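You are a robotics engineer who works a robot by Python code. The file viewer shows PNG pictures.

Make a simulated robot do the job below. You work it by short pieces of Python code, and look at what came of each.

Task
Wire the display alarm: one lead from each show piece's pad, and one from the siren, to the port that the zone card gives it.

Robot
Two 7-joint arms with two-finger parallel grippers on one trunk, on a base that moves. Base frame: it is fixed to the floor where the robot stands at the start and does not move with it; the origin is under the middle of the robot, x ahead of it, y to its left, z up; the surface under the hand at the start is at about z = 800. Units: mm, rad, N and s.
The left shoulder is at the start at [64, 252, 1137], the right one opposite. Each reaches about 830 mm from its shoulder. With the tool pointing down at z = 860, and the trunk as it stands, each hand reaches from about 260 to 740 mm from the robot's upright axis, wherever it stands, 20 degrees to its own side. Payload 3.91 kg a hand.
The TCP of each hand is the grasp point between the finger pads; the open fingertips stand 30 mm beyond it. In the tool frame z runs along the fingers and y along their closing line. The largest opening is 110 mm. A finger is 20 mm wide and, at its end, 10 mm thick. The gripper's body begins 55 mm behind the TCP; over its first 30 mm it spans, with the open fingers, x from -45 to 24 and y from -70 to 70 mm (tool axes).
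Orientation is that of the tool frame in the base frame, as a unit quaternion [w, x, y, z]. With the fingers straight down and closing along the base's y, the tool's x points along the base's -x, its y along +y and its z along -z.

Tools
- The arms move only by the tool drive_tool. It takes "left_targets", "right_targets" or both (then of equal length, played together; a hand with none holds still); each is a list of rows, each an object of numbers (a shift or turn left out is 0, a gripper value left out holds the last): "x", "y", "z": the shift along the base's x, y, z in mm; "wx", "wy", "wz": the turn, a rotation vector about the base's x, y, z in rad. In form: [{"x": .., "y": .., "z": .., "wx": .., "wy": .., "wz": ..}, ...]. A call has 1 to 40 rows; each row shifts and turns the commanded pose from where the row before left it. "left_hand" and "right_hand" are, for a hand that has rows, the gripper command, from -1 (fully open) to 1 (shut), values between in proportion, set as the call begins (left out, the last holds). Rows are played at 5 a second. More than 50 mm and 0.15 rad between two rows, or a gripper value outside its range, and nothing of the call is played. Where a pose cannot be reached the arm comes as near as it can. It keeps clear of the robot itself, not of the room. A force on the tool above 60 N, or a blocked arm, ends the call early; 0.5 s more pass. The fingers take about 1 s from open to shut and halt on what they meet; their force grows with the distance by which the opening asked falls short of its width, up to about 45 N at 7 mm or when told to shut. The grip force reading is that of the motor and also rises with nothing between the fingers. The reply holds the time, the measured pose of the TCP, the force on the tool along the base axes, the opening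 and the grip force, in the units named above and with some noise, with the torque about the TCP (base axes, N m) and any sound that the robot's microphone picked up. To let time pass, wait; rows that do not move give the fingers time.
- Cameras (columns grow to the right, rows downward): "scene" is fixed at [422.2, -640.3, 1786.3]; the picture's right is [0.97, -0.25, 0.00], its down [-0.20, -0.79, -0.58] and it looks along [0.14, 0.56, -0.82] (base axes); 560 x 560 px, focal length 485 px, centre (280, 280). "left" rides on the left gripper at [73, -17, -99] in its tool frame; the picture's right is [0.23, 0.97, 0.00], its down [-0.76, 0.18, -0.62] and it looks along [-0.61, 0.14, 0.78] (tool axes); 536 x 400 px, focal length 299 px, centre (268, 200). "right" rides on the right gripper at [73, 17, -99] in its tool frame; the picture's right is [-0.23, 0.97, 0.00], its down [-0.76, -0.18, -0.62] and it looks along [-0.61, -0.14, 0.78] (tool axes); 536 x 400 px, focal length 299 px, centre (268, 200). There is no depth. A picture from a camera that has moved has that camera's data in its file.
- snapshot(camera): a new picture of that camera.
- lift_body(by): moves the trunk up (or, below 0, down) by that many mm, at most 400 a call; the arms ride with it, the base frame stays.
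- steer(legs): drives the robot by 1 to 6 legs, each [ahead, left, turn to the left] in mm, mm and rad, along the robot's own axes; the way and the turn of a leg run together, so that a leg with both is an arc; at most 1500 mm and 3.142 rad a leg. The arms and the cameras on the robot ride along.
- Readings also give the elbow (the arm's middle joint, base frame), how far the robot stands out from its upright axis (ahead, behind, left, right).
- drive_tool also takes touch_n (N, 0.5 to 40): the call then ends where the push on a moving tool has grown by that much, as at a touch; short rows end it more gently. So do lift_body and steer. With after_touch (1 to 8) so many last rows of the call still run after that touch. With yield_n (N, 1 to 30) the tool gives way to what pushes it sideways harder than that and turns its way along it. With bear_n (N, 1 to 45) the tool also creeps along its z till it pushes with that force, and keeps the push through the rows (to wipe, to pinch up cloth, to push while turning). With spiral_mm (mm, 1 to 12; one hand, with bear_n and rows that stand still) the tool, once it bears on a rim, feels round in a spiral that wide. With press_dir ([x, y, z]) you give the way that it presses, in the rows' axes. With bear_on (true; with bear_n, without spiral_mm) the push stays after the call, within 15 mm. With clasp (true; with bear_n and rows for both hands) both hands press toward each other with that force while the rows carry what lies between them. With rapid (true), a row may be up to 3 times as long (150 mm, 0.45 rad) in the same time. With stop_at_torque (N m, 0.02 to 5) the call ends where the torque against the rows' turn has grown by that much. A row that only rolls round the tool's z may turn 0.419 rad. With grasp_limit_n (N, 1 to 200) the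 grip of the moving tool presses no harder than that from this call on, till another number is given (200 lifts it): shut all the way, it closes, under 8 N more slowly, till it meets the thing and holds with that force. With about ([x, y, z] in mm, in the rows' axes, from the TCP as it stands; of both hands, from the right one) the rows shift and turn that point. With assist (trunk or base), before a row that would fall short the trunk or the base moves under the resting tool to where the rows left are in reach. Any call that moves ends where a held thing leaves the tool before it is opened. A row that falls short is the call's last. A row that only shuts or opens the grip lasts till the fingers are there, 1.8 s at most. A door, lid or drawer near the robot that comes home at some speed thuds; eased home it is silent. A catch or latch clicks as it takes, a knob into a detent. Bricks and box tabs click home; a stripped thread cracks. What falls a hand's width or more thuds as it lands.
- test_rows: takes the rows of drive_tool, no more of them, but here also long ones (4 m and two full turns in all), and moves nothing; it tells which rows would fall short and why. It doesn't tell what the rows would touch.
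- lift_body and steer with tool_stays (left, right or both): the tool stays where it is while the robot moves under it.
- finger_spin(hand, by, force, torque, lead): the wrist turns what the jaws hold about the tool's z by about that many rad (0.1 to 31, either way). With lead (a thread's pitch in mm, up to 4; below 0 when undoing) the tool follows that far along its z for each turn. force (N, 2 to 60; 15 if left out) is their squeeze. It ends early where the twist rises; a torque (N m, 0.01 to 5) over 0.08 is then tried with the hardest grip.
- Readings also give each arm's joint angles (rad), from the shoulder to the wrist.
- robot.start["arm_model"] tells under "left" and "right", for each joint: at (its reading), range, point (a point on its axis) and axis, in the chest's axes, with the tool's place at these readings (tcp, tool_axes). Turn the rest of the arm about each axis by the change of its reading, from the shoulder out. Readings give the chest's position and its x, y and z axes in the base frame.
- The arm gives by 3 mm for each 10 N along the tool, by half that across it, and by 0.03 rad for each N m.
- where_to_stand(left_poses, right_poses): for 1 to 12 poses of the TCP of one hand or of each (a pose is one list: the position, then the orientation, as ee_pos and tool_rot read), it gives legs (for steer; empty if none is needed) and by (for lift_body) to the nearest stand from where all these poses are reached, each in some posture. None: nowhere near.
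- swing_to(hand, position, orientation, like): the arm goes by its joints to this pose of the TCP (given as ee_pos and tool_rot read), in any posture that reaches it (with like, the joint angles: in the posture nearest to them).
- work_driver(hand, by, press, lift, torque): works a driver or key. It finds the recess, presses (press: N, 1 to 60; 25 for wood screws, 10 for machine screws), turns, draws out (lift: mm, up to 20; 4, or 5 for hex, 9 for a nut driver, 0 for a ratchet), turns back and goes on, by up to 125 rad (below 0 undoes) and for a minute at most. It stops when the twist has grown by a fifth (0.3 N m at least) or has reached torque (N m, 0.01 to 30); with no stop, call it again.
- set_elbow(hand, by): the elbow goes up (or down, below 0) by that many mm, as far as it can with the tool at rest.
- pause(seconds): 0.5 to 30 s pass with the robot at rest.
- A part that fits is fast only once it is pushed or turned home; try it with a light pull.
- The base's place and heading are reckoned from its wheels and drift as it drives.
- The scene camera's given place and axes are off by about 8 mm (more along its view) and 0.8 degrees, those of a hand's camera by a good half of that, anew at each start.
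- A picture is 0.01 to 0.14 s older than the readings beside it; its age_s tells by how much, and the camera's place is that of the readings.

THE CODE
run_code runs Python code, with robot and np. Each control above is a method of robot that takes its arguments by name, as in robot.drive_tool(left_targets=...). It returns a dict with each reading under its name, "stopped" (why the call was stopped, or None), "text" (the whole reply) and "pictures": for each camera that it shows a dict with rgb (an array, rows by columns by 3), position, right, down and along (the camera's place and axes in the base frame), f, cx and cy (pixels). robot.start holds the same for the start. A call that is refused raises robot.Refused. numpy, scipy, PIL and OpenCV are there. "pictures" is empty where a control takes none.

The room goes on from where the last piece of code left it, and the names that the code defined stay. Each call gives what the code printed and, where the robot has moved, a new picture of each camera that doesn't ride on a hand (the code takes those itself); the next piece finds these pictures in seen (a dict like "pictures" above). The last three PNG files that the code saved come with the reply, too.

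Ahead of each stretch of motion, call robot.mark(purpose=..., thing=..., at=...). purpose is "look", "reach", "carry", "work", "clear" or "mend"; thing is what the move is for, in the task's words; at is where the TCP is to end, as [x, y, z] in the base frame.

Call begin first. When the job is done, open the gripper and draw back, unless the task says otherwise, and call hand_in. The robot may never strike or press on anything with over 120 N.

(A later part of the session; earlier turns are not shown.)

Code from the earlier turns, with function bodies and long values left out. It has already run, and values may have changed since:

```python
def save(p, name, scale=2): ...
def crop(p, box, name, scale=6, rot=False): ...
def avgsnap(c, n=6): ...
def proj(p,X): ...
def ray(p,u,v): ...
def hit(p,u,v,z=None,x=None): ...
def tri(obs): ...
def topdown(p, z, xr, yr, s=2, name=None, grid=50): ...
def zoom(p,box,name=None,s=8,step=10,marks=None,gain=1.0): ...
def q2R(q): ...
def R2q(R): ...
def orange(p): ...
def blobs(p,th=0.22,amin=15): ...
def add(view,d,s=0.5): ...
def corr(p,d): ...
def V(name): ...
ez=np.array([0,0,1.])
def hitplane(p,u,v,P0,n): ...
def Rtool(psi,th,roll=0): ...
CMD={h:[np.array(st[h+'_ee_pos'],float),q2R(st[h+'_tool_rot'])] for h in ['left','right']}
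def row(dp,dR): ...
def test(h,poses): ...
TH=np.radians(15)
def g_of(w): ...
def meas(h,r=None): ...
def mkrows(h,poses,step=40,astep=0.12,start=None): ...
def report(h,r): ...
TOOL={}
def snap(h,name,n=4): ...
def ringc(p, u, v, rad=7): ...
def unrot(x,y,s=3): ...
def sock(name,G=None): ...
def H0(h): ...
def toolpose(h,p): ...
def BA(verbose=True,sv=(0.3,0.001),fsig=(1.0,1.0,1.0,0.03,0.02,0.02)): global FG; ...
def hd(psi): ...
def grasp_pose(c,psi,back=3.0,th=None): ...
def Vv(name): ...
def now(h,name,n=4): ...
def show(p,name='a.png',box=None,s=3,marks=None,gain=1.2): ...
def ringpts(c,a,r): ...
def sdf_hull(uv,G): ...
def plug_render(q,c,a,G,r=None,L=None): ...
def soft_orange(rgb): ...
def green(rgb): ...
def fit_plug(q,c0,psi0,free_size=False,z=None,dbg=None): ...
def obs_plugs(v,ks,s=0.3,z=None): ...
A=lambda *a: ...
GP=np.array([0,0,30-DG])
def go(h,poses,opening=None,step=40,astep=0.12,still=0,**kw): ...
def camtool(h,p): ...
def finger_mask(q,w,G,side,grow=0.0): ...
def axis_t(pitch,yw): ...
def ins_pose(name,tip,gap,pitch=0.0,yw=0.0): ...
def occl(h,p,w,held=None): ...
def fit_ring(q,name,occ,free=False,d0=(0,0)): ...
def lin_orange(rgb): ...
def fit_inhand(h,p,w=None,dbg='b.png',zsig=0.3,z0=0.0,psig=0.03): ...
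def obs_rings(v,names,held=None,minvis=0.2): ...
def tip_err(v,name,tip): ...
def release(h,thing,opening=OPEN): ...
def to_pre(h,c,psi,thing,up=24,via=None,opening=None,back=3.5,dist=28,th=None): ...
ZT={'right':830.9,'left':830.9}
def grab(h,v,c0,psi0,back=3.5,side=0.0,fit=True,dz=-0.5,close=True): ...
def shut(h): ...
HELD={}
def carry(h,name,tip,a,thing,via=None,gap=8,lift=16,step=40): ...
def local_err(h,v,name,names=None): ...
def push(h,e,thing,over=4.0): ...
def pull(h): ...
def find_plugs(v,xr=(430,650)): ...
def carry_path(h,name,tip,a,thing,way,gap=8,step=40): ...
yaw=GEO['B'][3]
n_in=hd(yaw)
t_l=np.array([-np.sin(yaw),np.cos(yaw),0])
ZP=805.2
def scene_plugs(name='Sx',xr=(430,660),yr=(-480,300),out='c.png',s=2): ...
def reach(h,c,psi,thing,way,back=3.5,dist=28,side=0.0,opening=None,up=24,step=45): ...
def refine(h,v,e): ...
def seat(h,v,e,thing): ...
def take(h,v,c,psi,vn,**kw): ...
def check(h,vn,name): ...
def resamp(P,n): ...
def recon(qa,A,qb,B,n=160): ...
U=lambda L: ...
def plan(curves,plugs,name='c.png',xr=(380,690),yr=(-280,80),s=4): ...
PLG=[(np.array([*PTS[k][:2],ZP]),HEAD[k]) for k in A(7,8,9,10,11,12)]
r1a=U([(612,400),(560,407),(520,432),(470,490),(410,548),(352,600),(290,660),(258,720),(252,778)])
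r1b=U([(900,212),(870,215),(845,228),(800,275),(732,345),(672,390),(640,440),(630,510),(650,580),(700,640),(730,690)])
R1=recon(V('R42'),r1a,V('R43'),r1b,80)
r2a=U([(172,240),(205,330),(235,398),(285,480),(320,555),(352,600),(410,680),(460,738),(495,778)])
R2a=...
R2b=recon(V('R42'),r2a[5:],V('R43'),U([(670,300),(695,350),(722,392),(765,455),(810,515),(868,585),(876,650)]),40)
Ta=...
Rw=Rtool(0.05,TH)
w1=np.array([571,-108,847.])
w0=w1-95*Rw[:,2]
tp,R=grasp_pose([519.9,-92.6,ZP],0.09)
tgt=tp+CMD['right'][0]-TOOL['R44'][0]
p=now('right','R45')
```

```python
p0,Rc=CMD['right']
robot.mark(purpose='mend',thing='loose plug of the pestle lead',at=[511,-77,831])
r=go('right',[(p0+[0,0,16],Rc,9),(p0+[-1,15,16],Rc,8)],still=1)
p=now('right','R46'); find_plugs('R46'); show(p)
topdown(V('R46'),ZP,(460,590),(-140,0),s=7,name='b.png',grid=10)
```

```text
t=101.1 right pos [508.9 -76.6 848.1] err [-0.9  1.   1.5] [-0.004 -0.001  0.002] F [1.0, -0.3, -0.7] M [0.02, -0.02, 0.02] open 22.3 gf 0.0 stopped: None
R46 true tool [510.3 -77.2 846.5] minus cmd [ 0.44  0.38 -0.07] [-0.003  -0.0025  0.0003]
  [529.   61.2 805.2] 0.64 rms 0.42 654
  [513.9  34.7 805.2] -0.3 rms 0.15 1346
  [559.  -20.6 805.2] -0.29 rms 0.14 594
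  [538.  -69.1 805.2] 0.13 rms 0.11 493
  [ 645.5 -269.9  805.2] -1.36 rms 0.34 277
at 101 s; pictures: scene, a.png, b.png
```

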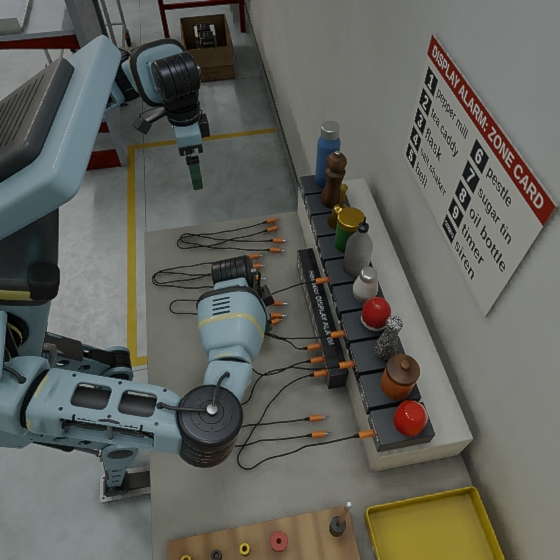

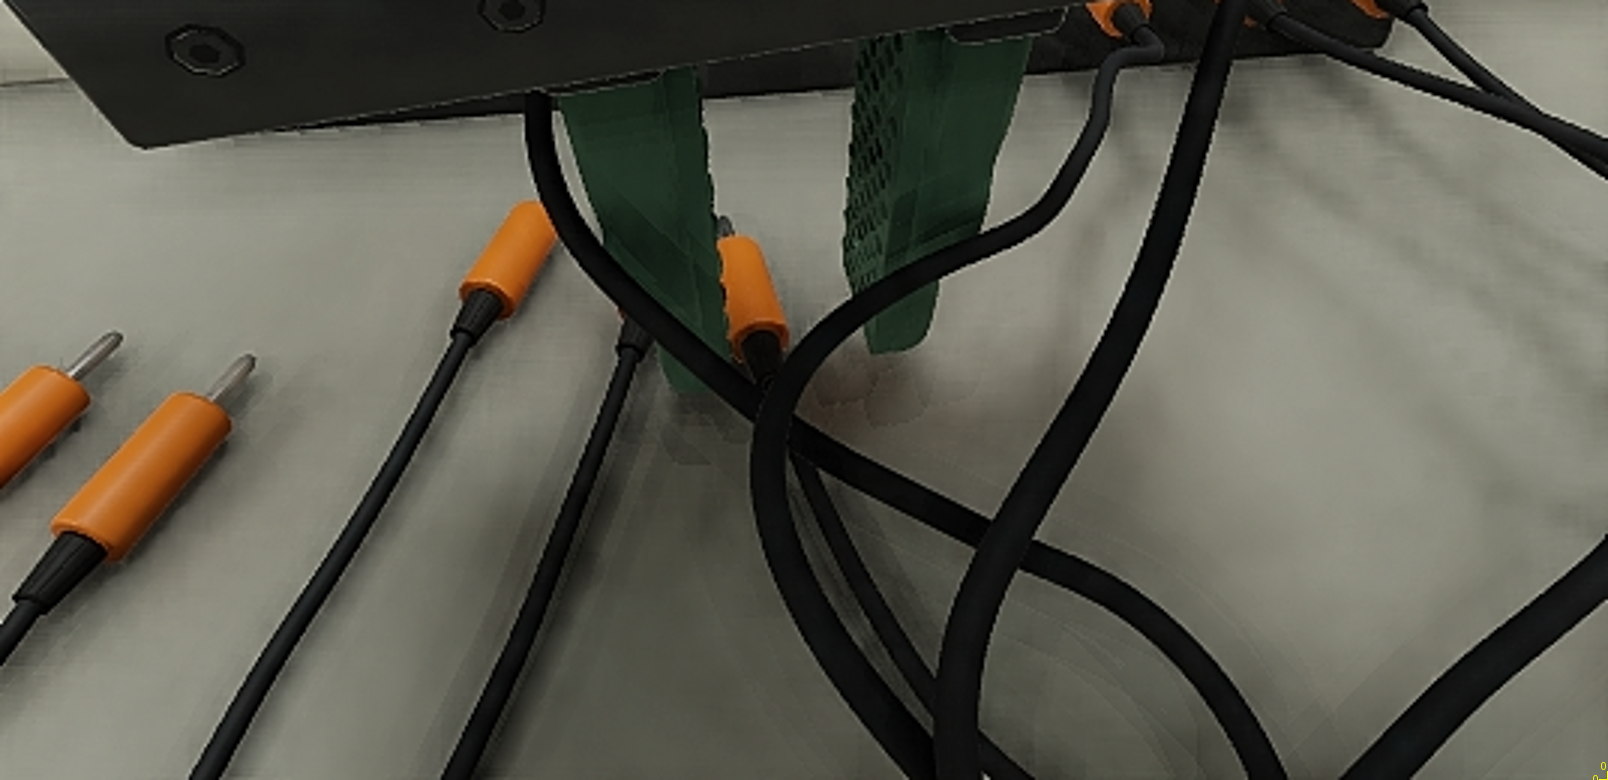

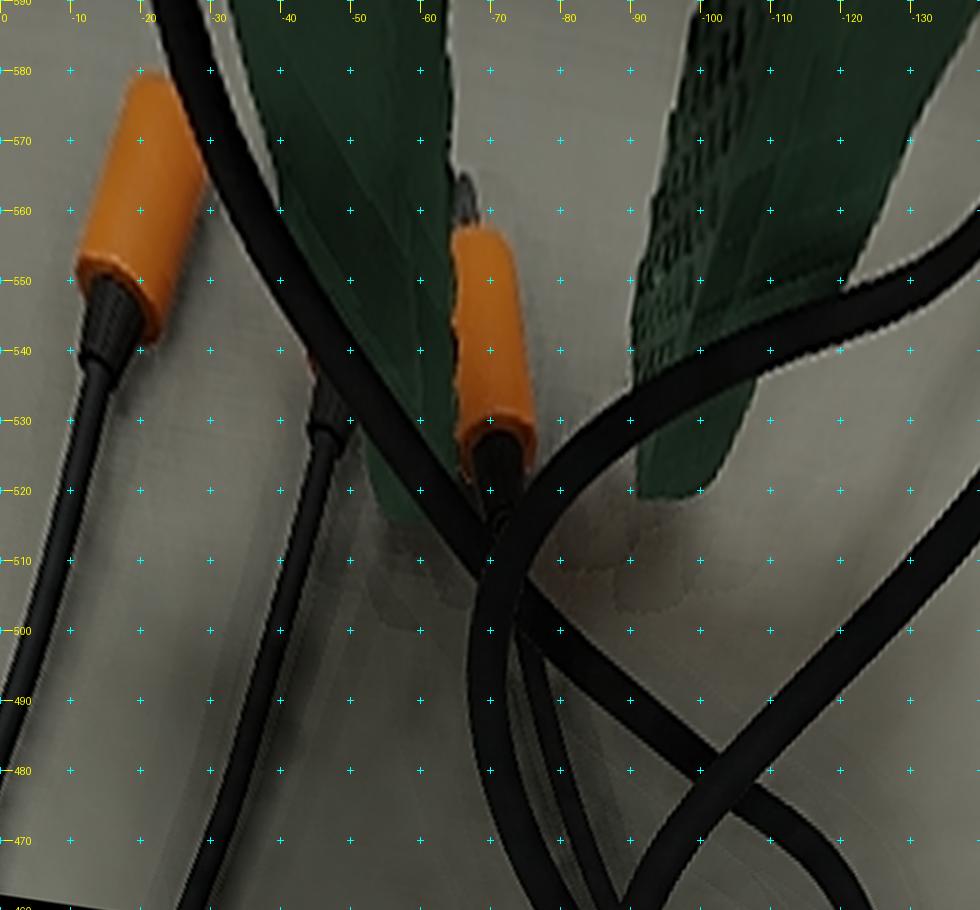

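```python
p0,Rc=CMD['right']; Rn=Rtool(0.1,TH)
a1=np.array([p0[0]+3,p0[1]+2.8,ZT['right']+1.0])
r=go('right',[(a1+[0,0,14],Rn,8),(a1+[0,0,4],Rn,10),(a1,Rn,4)],still=1)
assert r['right_ft_force'][2]<5
r=go('right',[(a1+[2,-14,0],Rn,5)],still=1)
p=now('right','R47'); find_plugs('R47'); show(p)
topdown(V('R47'),ZP,(460,590),(-140,0),s=7,name='b.png',grid=10)
```

```text
t=102.2 right pos [513.7 -74.9 832.9] err [ 0.9 -0.1  1. ] [-0.003 -0.001 -0.001] F [0.2, 0.4, 0.0] M [-0.01, 0.02, -0.03] open 22.0 gf 0.1 stopped: None
t=103.3 right pos [515.3 -88.  834. ] err [0.5 0.8 2.1] [-0.003 -0.001  0.001] F [0.6, -0.2, 0.7] M [0.0, -0.01, 0.02] open 22.2 gf 0.0 stopped: None
R47 true tool [516.4 -88.8 832.6] minus cmd [1.6  0.02 0.69] [-0.002  -0.0011 -0.0019]
  [514.1  35.  805.2] -0.32 rms 0.08 930
  [560.  -20.7 805.2] -0.29 rms 0.11 734
  [550.7 -53.9 805.2] -0.33 rms 0.49 62
  [542.2 -80.8 805.2] 0.09 rms 0.11 510
at 103 s; pictures: scene, a.png, b.png
```

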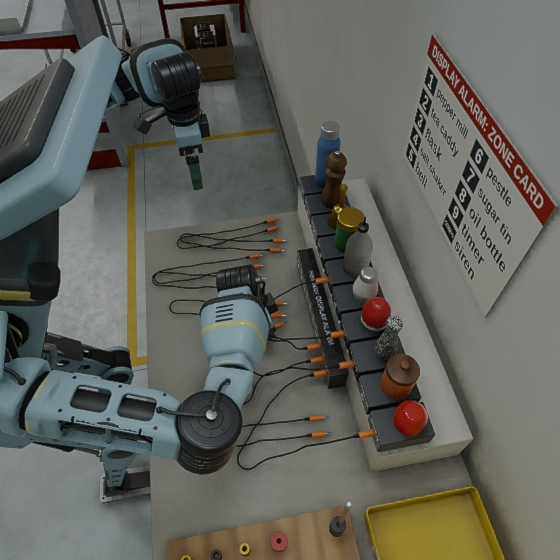

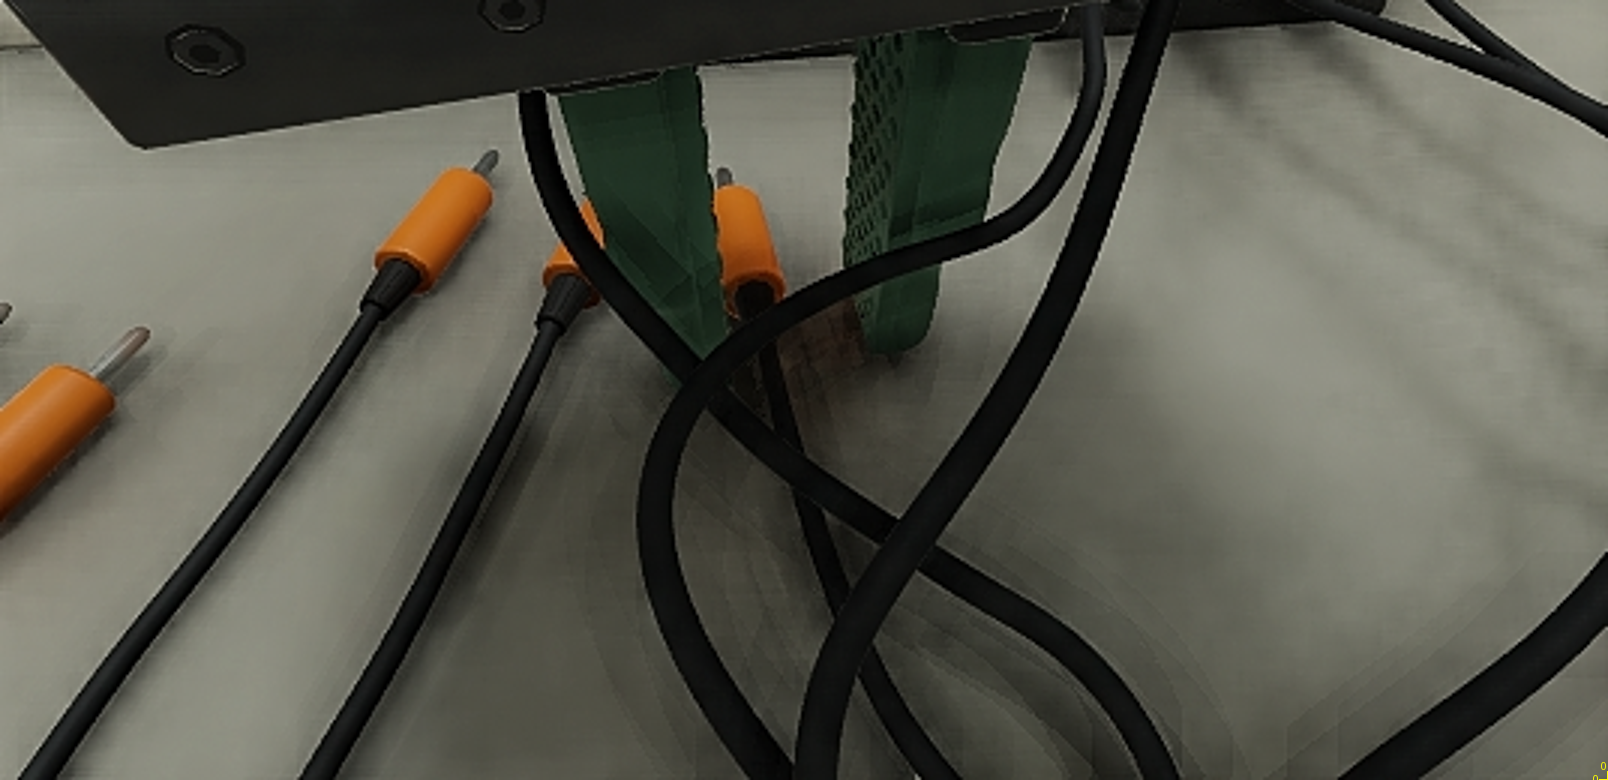

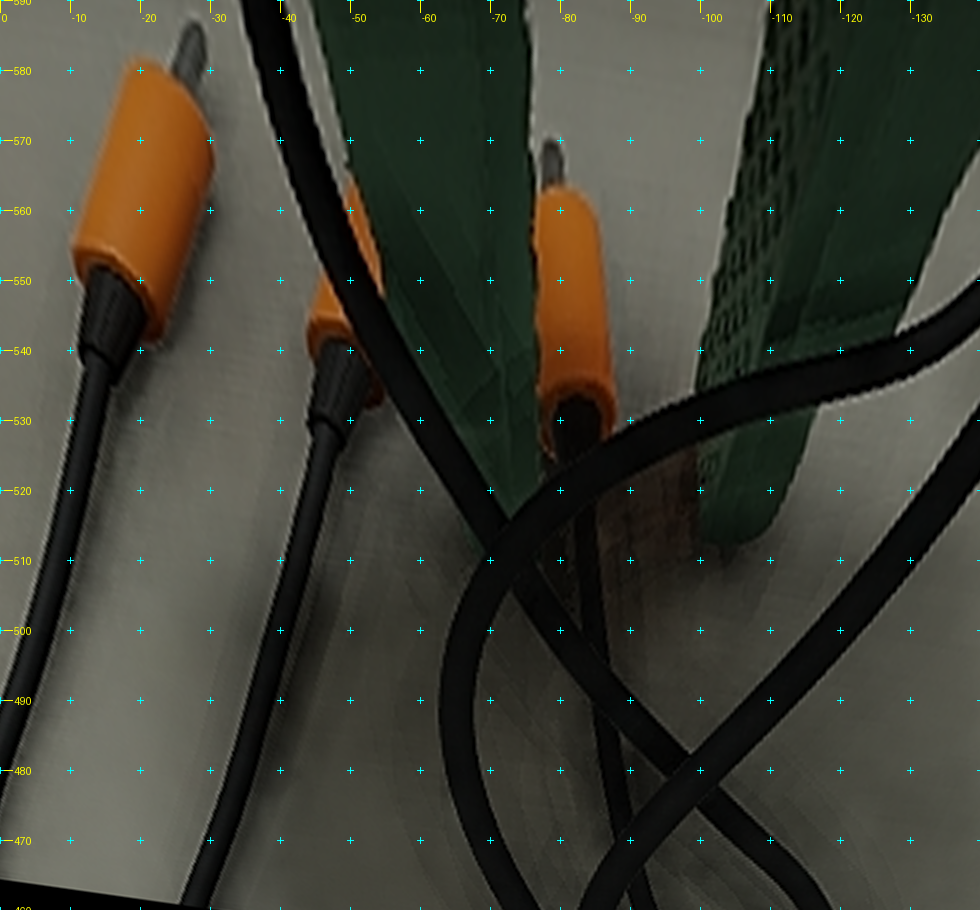

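```python
robot.mark(purpose='reach',thing='loose plug of the pestle lead',at=[532,-85,831])
tp,R=grasp_pose([542.2,-80.8,ZP],0.09); tp=tp-3*hd(0.09+np.pi/2); tgt=tp+CMD['right'][0]-TOOL['R47'][0]; tgt[2]=ZT['right']-0.3
p0=CMD['right'][0]
r=go('right',[(p0+[1,2.5,0],R,5),(tgt+[0,0,1],R,6),(tgt,R,4)],still=1)
p=now('right','R48'); show(p)
c,psi,e_,_=fit_plug(V('R48'),[542,-81,ZP],0.09); t,Rr=TOOL['R48']; d=c-(t+Rr@GP); print('plug rel',d@hd(0.09),d@hd(0.09+np.pi/2),psi,e_)
if 1<d@hd(0.09)<6 and abs(d@hd(0.09+np.pi/2))<6:
    shut('right'); p=now('right','R49'); tip,a,xh=fit_inhand('right',p)
```

```text
t=104.6 right pos [531.2 -85.  833. ] err [ 0.3 -0.3  2.4] [-0.002 -0.001  0.001] F [0.5, 0.0, 0.8] M [0.06, -0.04, 0.01] open 22.2 gf 0.1 stopped: None
R48 true tool [531.3 -85.1 831.4] minus cmd [ 0.4  -0.39  0.75] [-0.0007 -0.0018  0.0006]
plug rel 9.397933615141994 4.683944690379404 0.07192542287792833 0.1944802727083388
at 105 s; pictures: scene, a.png
```

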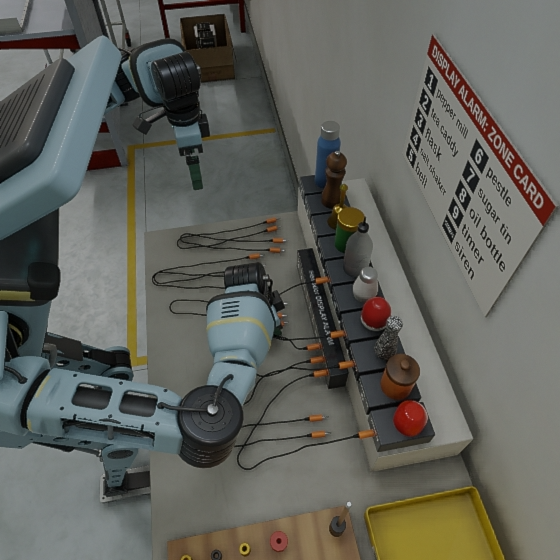

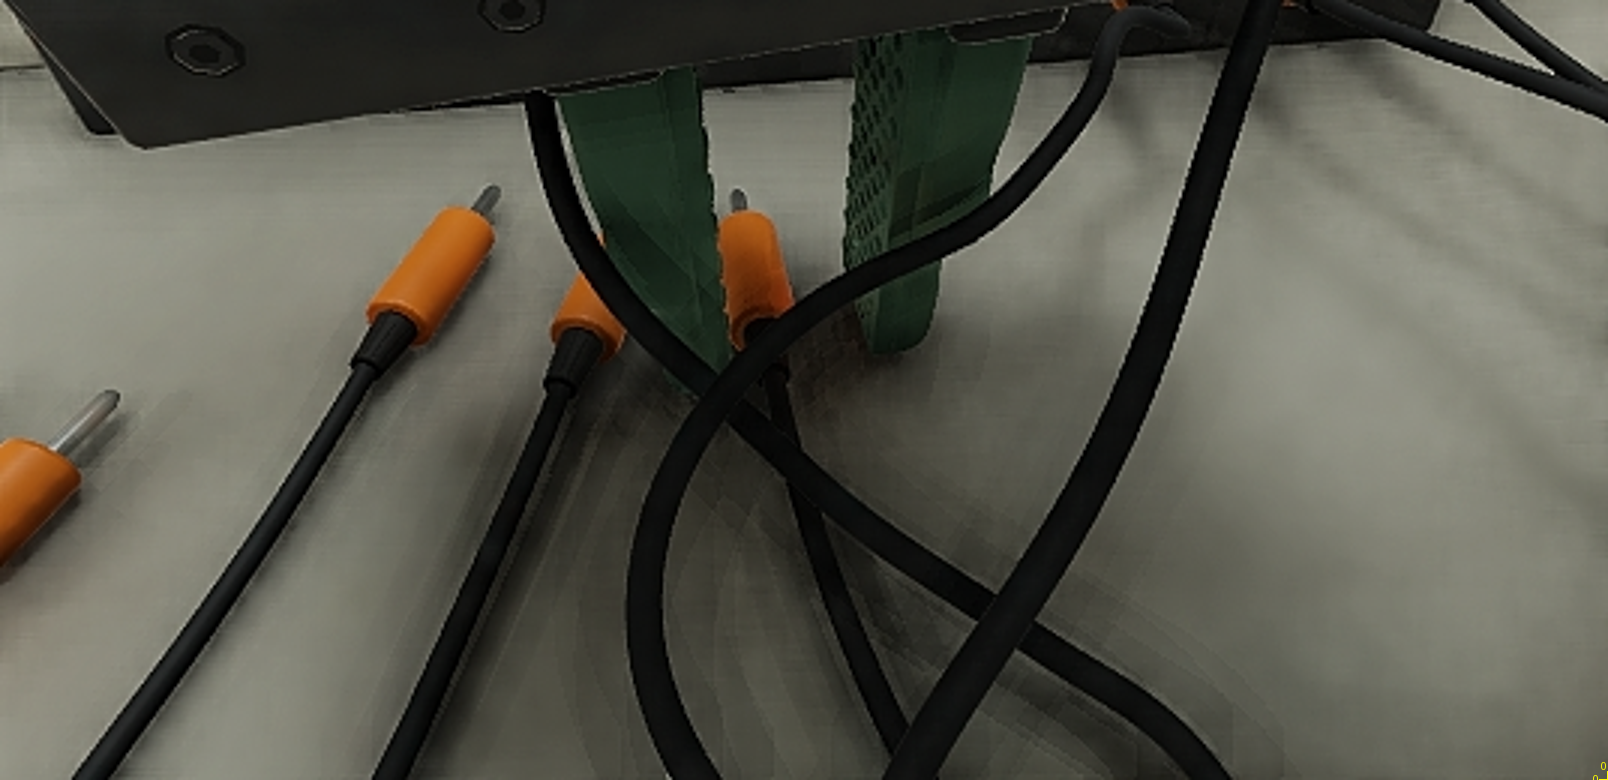

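```python
p0,Rc=CMD['right']
r=go('right',[(p0+8*hd(0.09)+[0,-0.3,0],Rc,8)],still=1)
p=now('right','R48'); show(p)
c,psi,e_,_=fit_plug(V('R48'),[550,-80,ZP],0.08); t,Rr=TOOL['R48']; d=c-(t+Rr@GP); print('plug rel',d@hd(0.09),d@hd(0.09+np.pi/2),psi,e_)
if 0<d@hd(0.09)<7.5 and abs(d@hd(0.09+np.pi/2))<6:
    shut('right'); p=now('right','R49'); tip,a,xh=fit_inhand('right',p)
```

```text
t=105.3 right pos [538.4 -85.3 832.4] err [-0.5 -1.   1.8] [-0.004  0.     0.   ] F [0.7, 0.2, 0.1] M [0.03, -0.04, 0.02] open 22.2 gf 0.0 stopped: None
R48 true tool [539.8 -85.6 829.9] minus cmd [ 0.86 -1.31 -0.72] [-0.0026 -0.0009  0.0011]
plug rel 1.768620262579717 5.287659421709306 0.07458038646353315 0.2902953919978056
t=106.3 right pos [538.  -84.9 832.6] err [-0.9 -0.6  2. ] [-0.004 -0.001  0.   ] F [0.3, 0.1, 0.1] M [-0.01, 0.0, 0.0] open 10.9 gf 44.5 stopped: None
R49 true tool [539.4 -85.2 830. ] minus cmd [ 0.51 -0.91 -0.62] [-0.0019 -0.0015  0.0015]
in hand: ahead 7.80 y 0.41 up -0.05 pitch 0.058 yaw 0.003 rms 0.261 tip [-34.1    0.49  37.87] px [285.3 194.3]
at 106 s; pictures: scene, a.png, b.png
```

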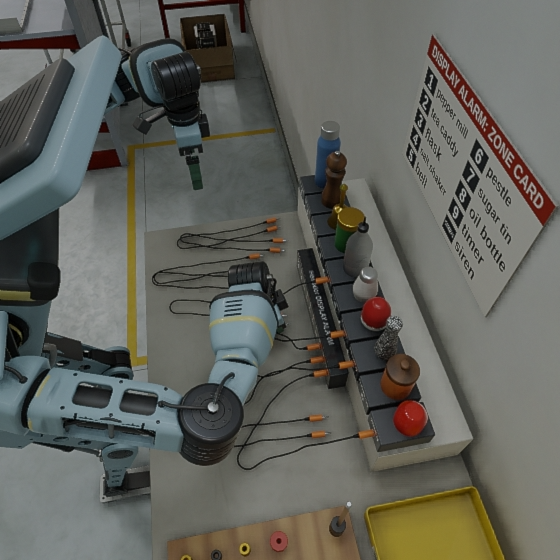

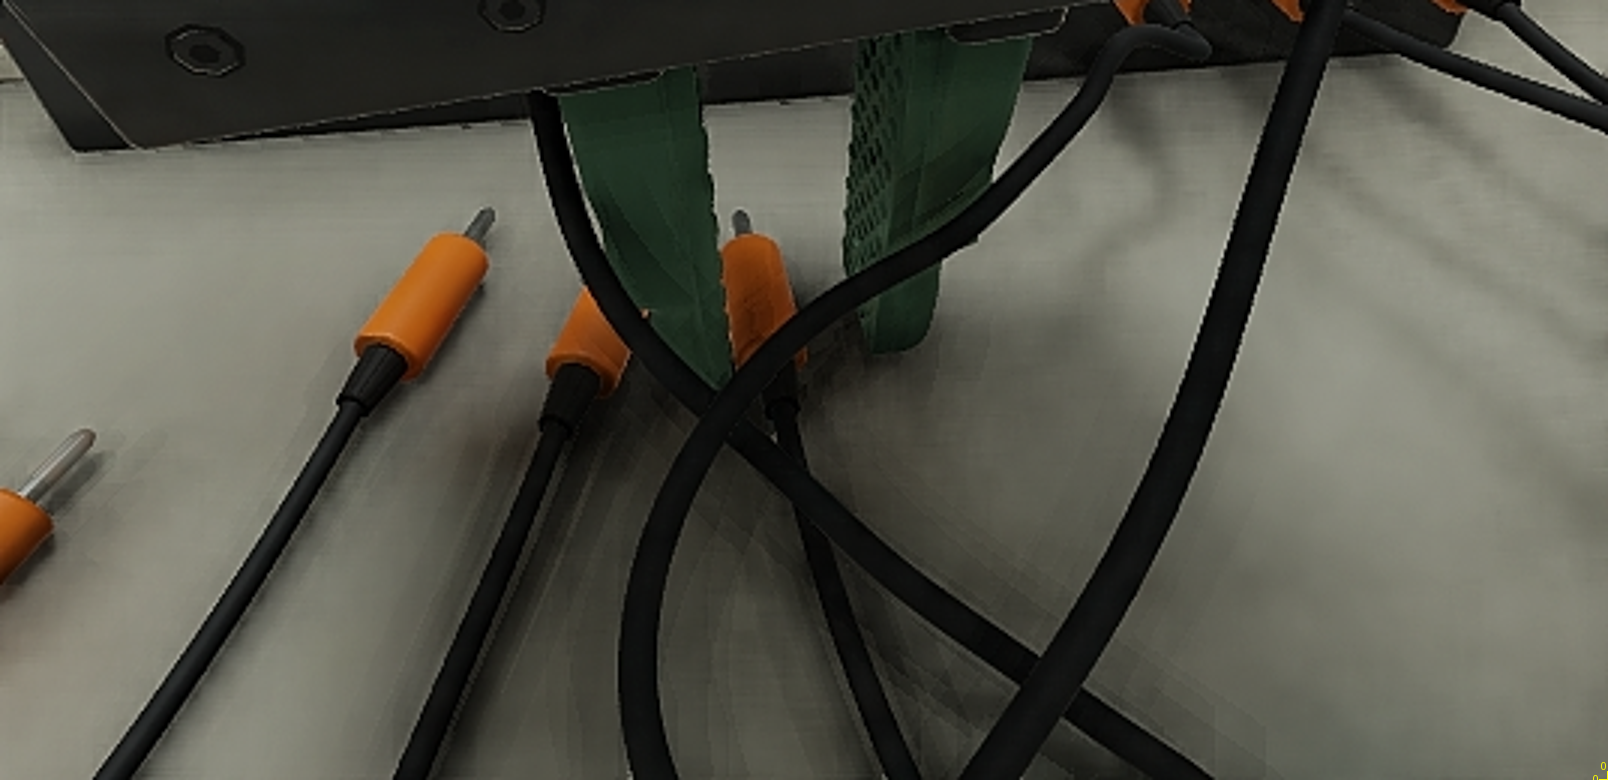

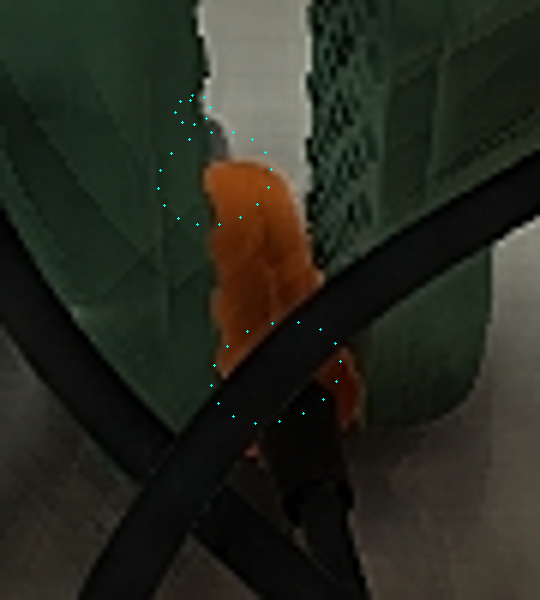

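```python
tip=np.array([-29.8,0.1,35.6]); a=axis_t(0.02,0)
r=carry_path('right','B6',tip,a,'lead from the pestle pad to port 6',[(545,-89,846,0.05,18)],step=25)
p=now('right','R50'); tip,a,xh=fit_inhand('right',p); HELD['right']=(tip,a)
e=local_err('right','R50','B6'); show(p)
```

```text
t=107.7 right pos [ 575.5 -102.5  858. ] err [-0.  -0.5 -0.3] [ 0.    -0.001  0.004] F [-0.3, 0.2, 0.2] M [-0.01, -0.01, -0.03] open 10.9 gf 45.4 stopped: None
R50 true tool [ 575.8 -103.4  858.7] minus cmd [ 0.31 -1.47  0.39] [-0.0015 -0.0026  0.0037]
in hand: ahead 3.57 y 0.19 up -0.04 pitch 0.019 yaw 0.001 rms 0.060 tip [-30.34   0.22  35.72] px [283.8 191.7]
rings {'B2': ([-1.08, 0.04], 1.03), 'B3': ([-1.01, 0.01], 1.02), 'B4': ([-0.91, -0.01], 1.01), 'B5': ([-0.85, -0.04], 0.82), 'B6': ([-0.76, -0.02], 0.2)}
gap, left, up: [ 6.96  0.3  -0.53]
at 108 s; pictures: scene, b.png, a.png
```

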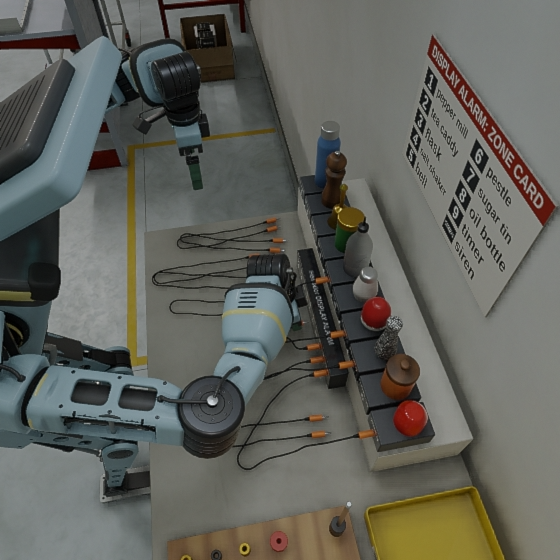

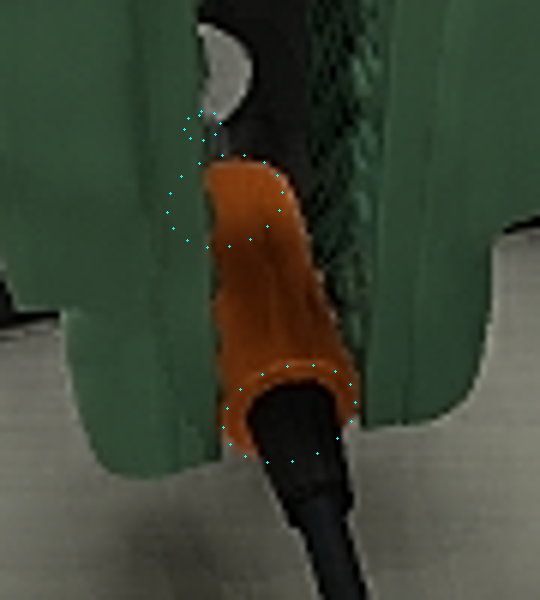

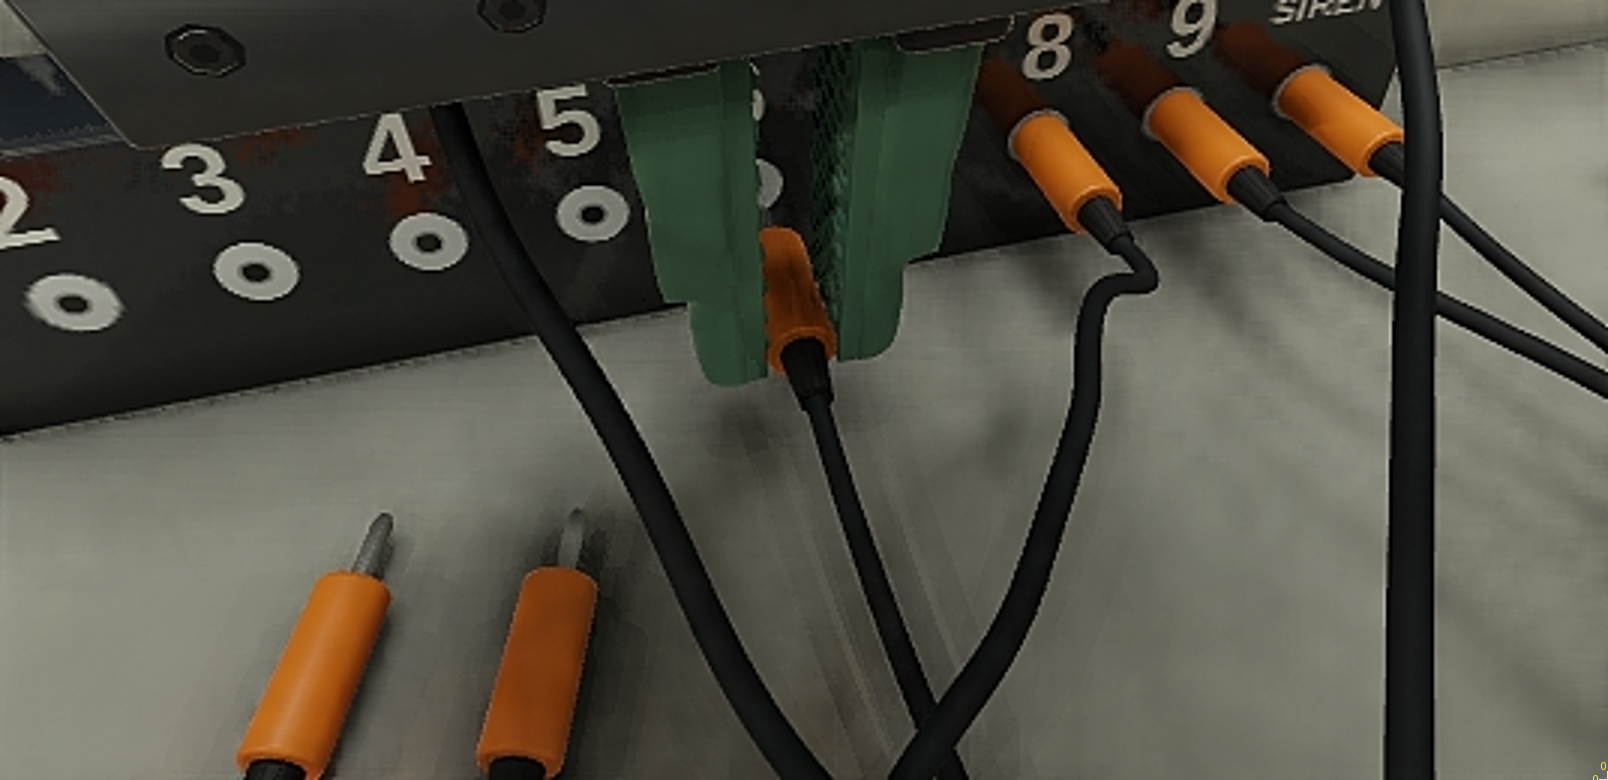

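```python
ok=seat('right','R50',e,'lead from the pestle pad into port 6')
assert ok
p=now('right','R51'); show(p,name='b.png',s=2)
release('right','lead in port 6',opening=24)
r=reach('right',np.array([567.3,-313.2,ZP]),-0.14,'lead for the sugar tin (port 7)',[(570,-104,950,-0.07),(548,-200,955,-0.1),(535,-300,945,-0.14)],up=40)
p=now('right','R52'); find_plugs('R52'); show(p)
ST=snap('scene','ST',8); zoom(ST,(150,230,380,450),'c.png',s=6,gain=1.4)
```

```text
use [ 7.83  0.4  -1.36]
t=109.9 right pos [ 599.2 -103.2  859.3] err [-3.1  0.2  2.6] [-0.003  0.009  0.004] F [-10.1, -0.9, 1.5] M [-0.07, 0.14, -0.08] open 10.9 gf 45.0 stopped: None
   >> ['heard: snap']
depth 15.9 True
t=110.6 right pos [ 598.9 -103.2  859. ] err [ 2.2 -0.2  2.3] [-0.002 -0.003  0.004] F [3.8, -1.5, -0.1] M [-0.03, -0.07, -0.01] open 10.9 gf 45.2 stopped: None
gave 0.3 pull 3.9
R51 true tool [ 599.  -103.8  857.6] minus cmd [ 2.34 -0.8   0.87] [-0.003  -0.0046  0.0042]
t=111.8 right pos [ 597.9 -103.   858.8] err [1.2 0.  2.1] [-0.001 -0.005  0.002] F [0.9, 2.0, -0.7] M [-0.01, -0.02, 0.01] open 24.7 gf 0.0 stopped: None
t=114.8 right pos [ 549.2 -309.4  858.6] err [-0.5  1.3  0.3] [-0.    -0.002  0.005] F [0.3, -0.4, 0.4] M [-0.04, 0.01, -0.01] open 24.7 gf 0.1 stopped: None
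R52 true tool [ 549.7 -310.8  857.5] minus cmd [-0.02 -0.08 -0.86] [-0.0013 -0.0006  0.0048]
  [ 635.  -184.8  805.2] -0.09 rms 0.34 668
  [ 632.2 -222.2  805.2] -0.14 rms 0.43 837
  [ 566.4 -313.9  805.2] -0.15 rms 0.11 707
  [ 562.  -347.4  805.2] -0.13 rms 0.12 528
  [ 553.7 -489.4  805.2] -0.02 rms 0.4 696
  [ 616.5 -548.1  805.2] -2.44 rms 0.55 2485
at 115 s; pictures: scene, b.png, a.png, c.png
```

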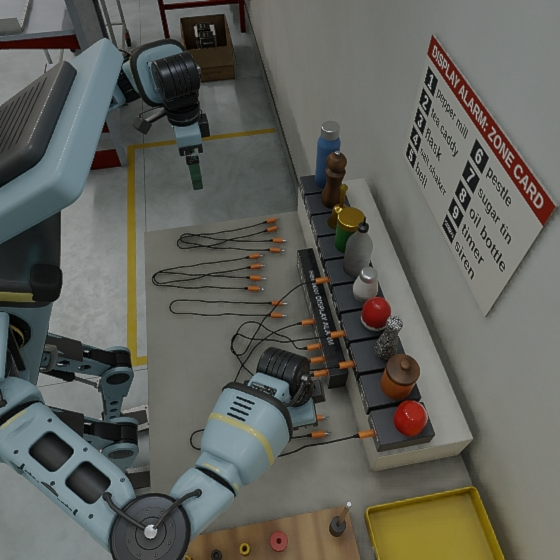

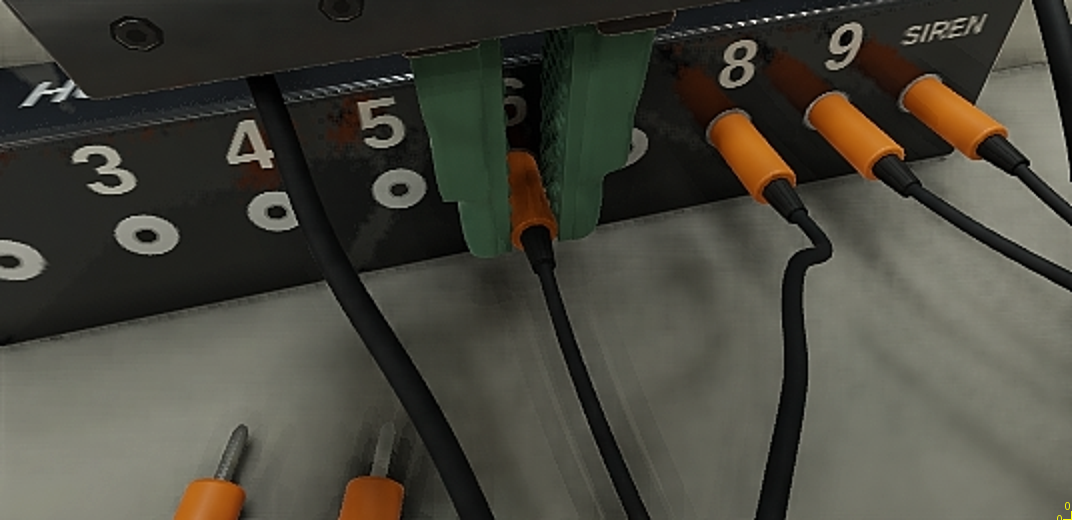

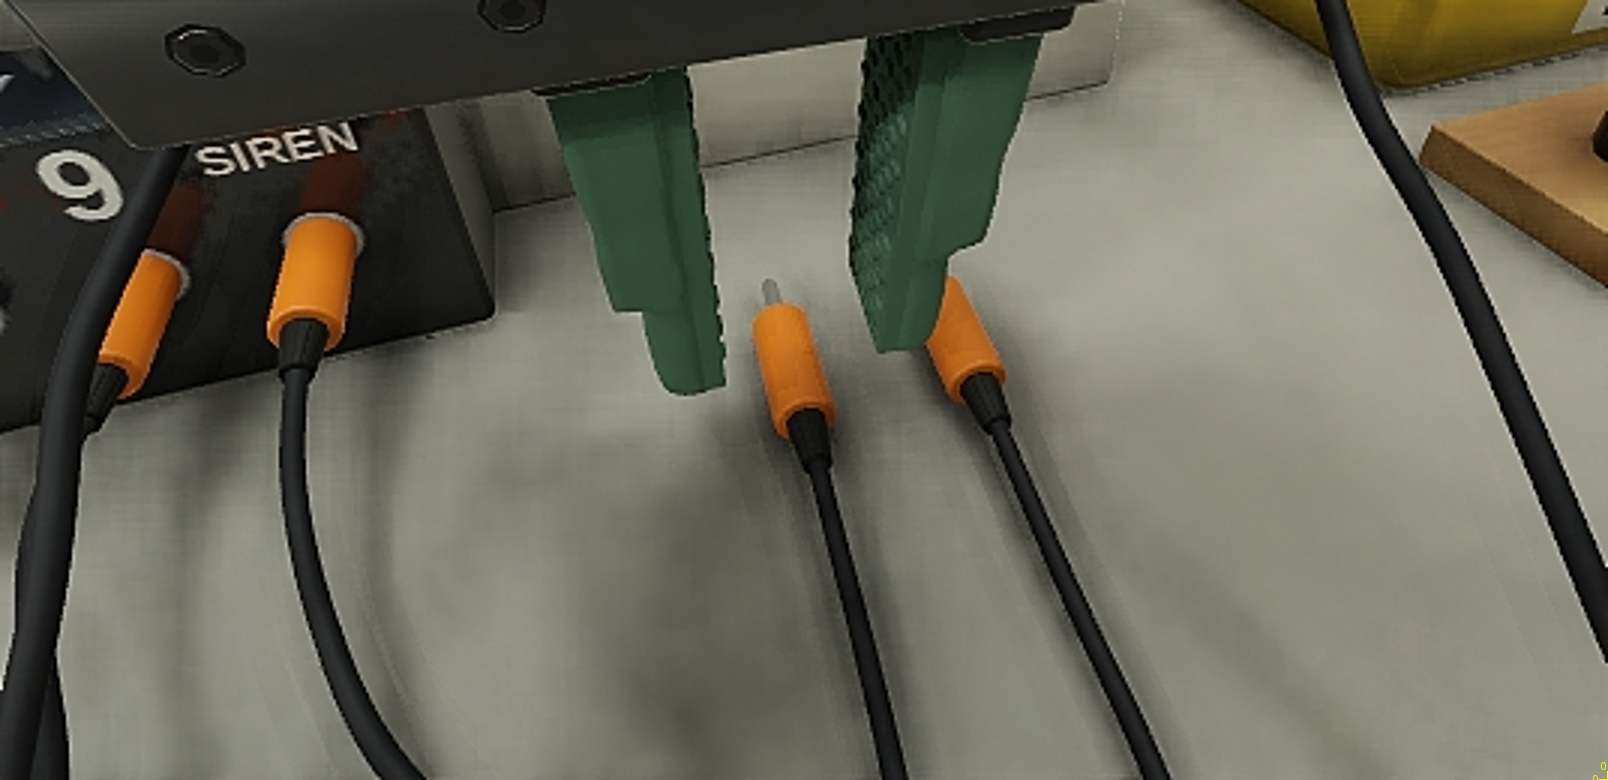

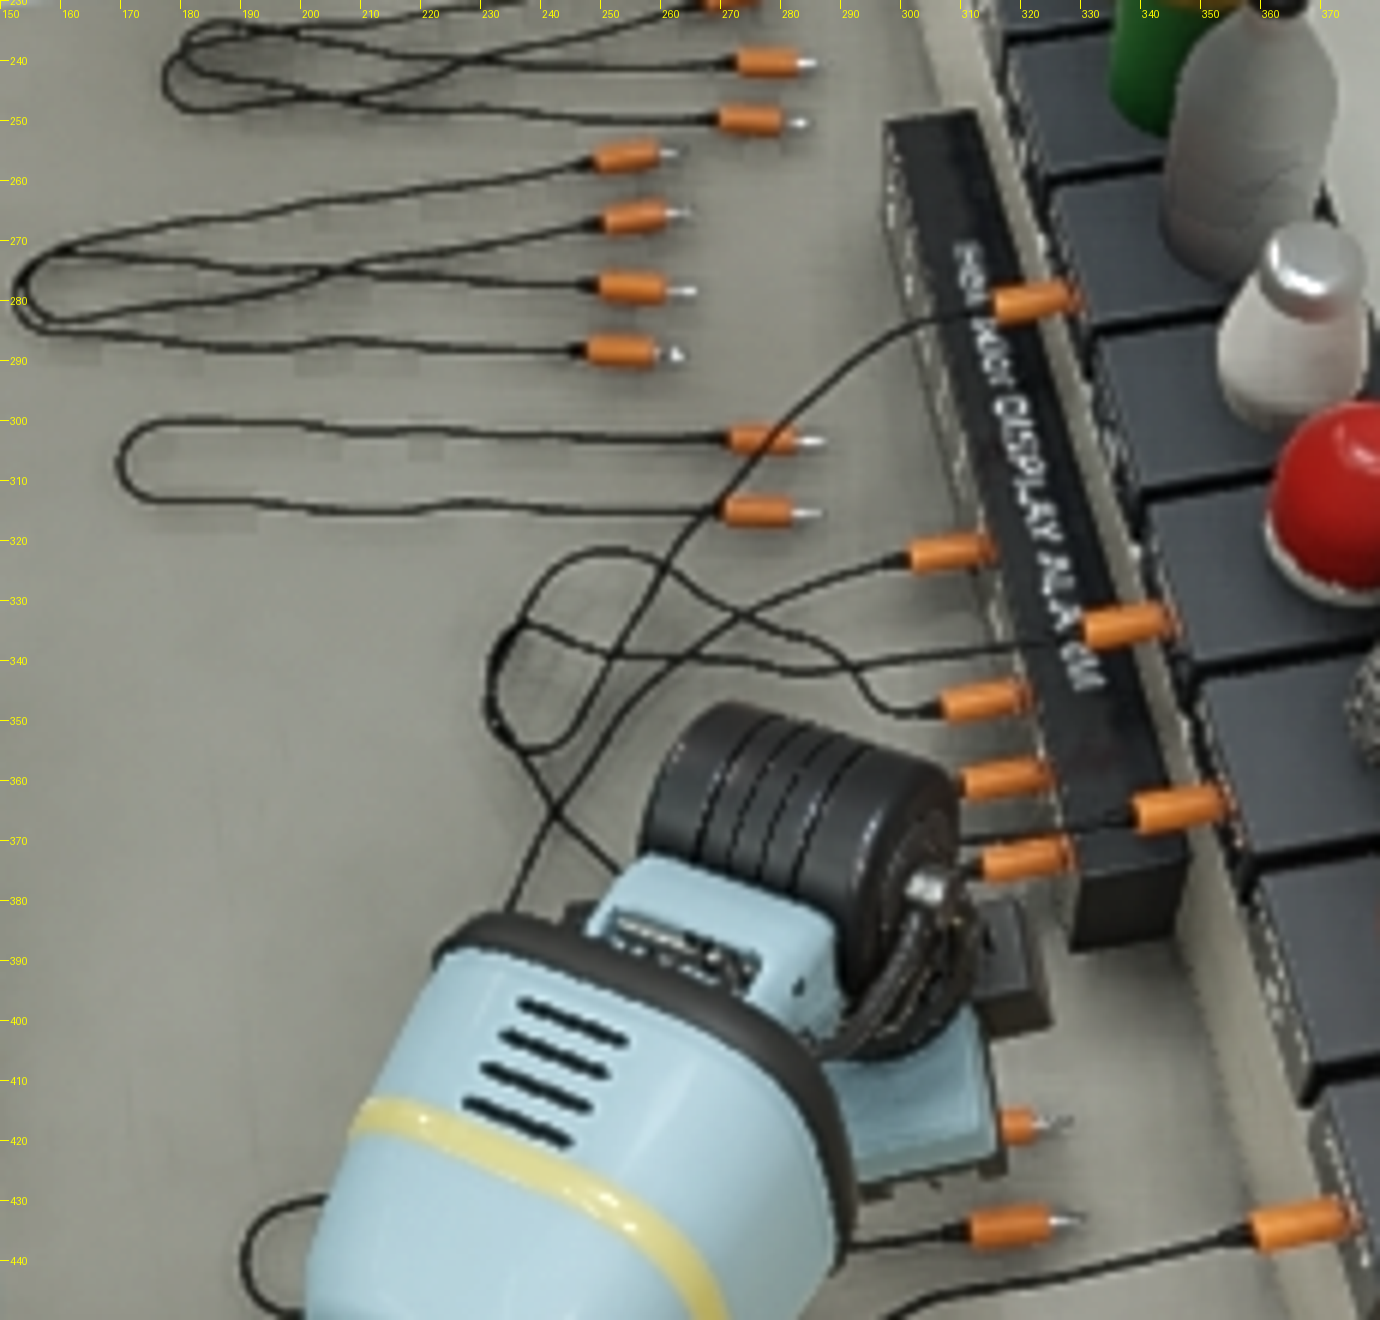

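```python
def carry_path(h,name,tip,a,thing,way,gap=8,step=40,final=None):
    HELD[h]=(tip,a)
    pi_,Ri=ins_pose(name,tip,gap)
    robot.mark(purpose='carry',thing=thing,at=list(np.round(pi_+(gap+15)*n_in,0)))
    path=[(np.array(w[:3],float),Rtool(w[3] if len(w)>3 else yaw,TH),w[4] if len(w)>4 else step) for w in way]
    final=[(-12,0,0)] if final is None else final
    path+=[(pi_+f[0]*n_in+f[1]*t_l+f[2]*ez,Ri,f[3] if len(f)>3 else step) for f in final]+[(pi_,Ri,14 if len(final[-1])>3 else 20)]
    return go(h,path,astep=0.14)
tip,a=take('right','R52',[566.4,-313.9],-0.15,'R53',dz=-0.3)
p0=CMD['right'][0]
r=carry_path('right','B7',tip,a,'lead for the sugar tin to port 7',[(p0[0]-4,p0[1],p0[2]+22,-0.15,25),(525,-300,915,-0.1,35),(515,-262,940,-0.07,35),(525,-170,940,-0.07,35),(552,-136,932,-0.07,35)],gap=7,final=[(-4,0,38,25),(-1,0,10,16)])
e=check('right','R54','B7')
res=scene_plugs(out=None)
ST=snap('scene','ST',8); zoom(ST,(150,260,390,490),'c.png',s=6,gain=1.4)
```

```text
plug [ 566.4 -313.9  805.2] -0.15 0.11
t=116.0 right pos [ 556.4 -313.5  832.3] err [ 0.4 -1.2  1.7] [-0.001  0.001  0.006] F [-0.4, -0.7, 0.5] M [0.02, 0.0, 0.02] open 24.7 gf 0.0 stopped: None
t=117.0 right pos [ 556.4 -313.3  832.4] err [ 0.4 -1.   1.8] [ 0.001 -0.004 -0.001] F [-0.1, 0.7, -0.1] M [-0.02, -0.04, -0.01] open 10.5 gf 44.8 stopped: None
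R53 true tool [ 555.8 -312.4  831.6] minus cmd [-0.22 -0.14  0.9 ] [-0.0008 -0.0018 -0.0019]
in hand: ahead 4.77 y 0.24 up -0.05 pitch 0.020 yaw 0.002 rms 0.068 tip [-31.49   0.3   36.07] px [284.3 192.8]
t=120.5 right pos [ 571.9 -134.8  858.7] err [-0.6 -0.8  0.4] [-0.005 -0.003  0.002] F [-0.8, 0.1, 0.4] M [-0.04, -0.02, 0.0] open 10.5 gf 45.3 stopped: None
R54 true tool [ 574.2 -134.3  858.4] minus cmd [ 1.64 -0.32  0.1 ] [-0.0053 -0.003   0.0005]
in hand: ahead 4.79 y 0.21 up -0.04 pitch 0.019 yaw 0.002 rms 0.063 tip [-31.52   0.26  36.04] px [284.2 192.9]
rings {'B3': ([-1.18, 0.21], 1.02), 'B4': ([-0.85, 0.22], 1.02), 'B5': ([-0.53, 0.26], 1.02)}
gap, left, up: [ 5.25 -0.48 -0.  ]
scene: [(605, 216, 0.12, 31), (609, 171, -0.24, 27), (595, 143, -0.31, 28), (538, 136, -0.05, 28), (534, 103, 0.06, 29), (615, -88, -0.01, 44), (610, -154, 0.01, 51), (607, -187, 0.03, 48), (606, -220, 0.05, 62), (566, -349, -0.28, 55), (658, -371, -0.05, 96)]
at 120 s; pictures: scene, a.png, c.png
```

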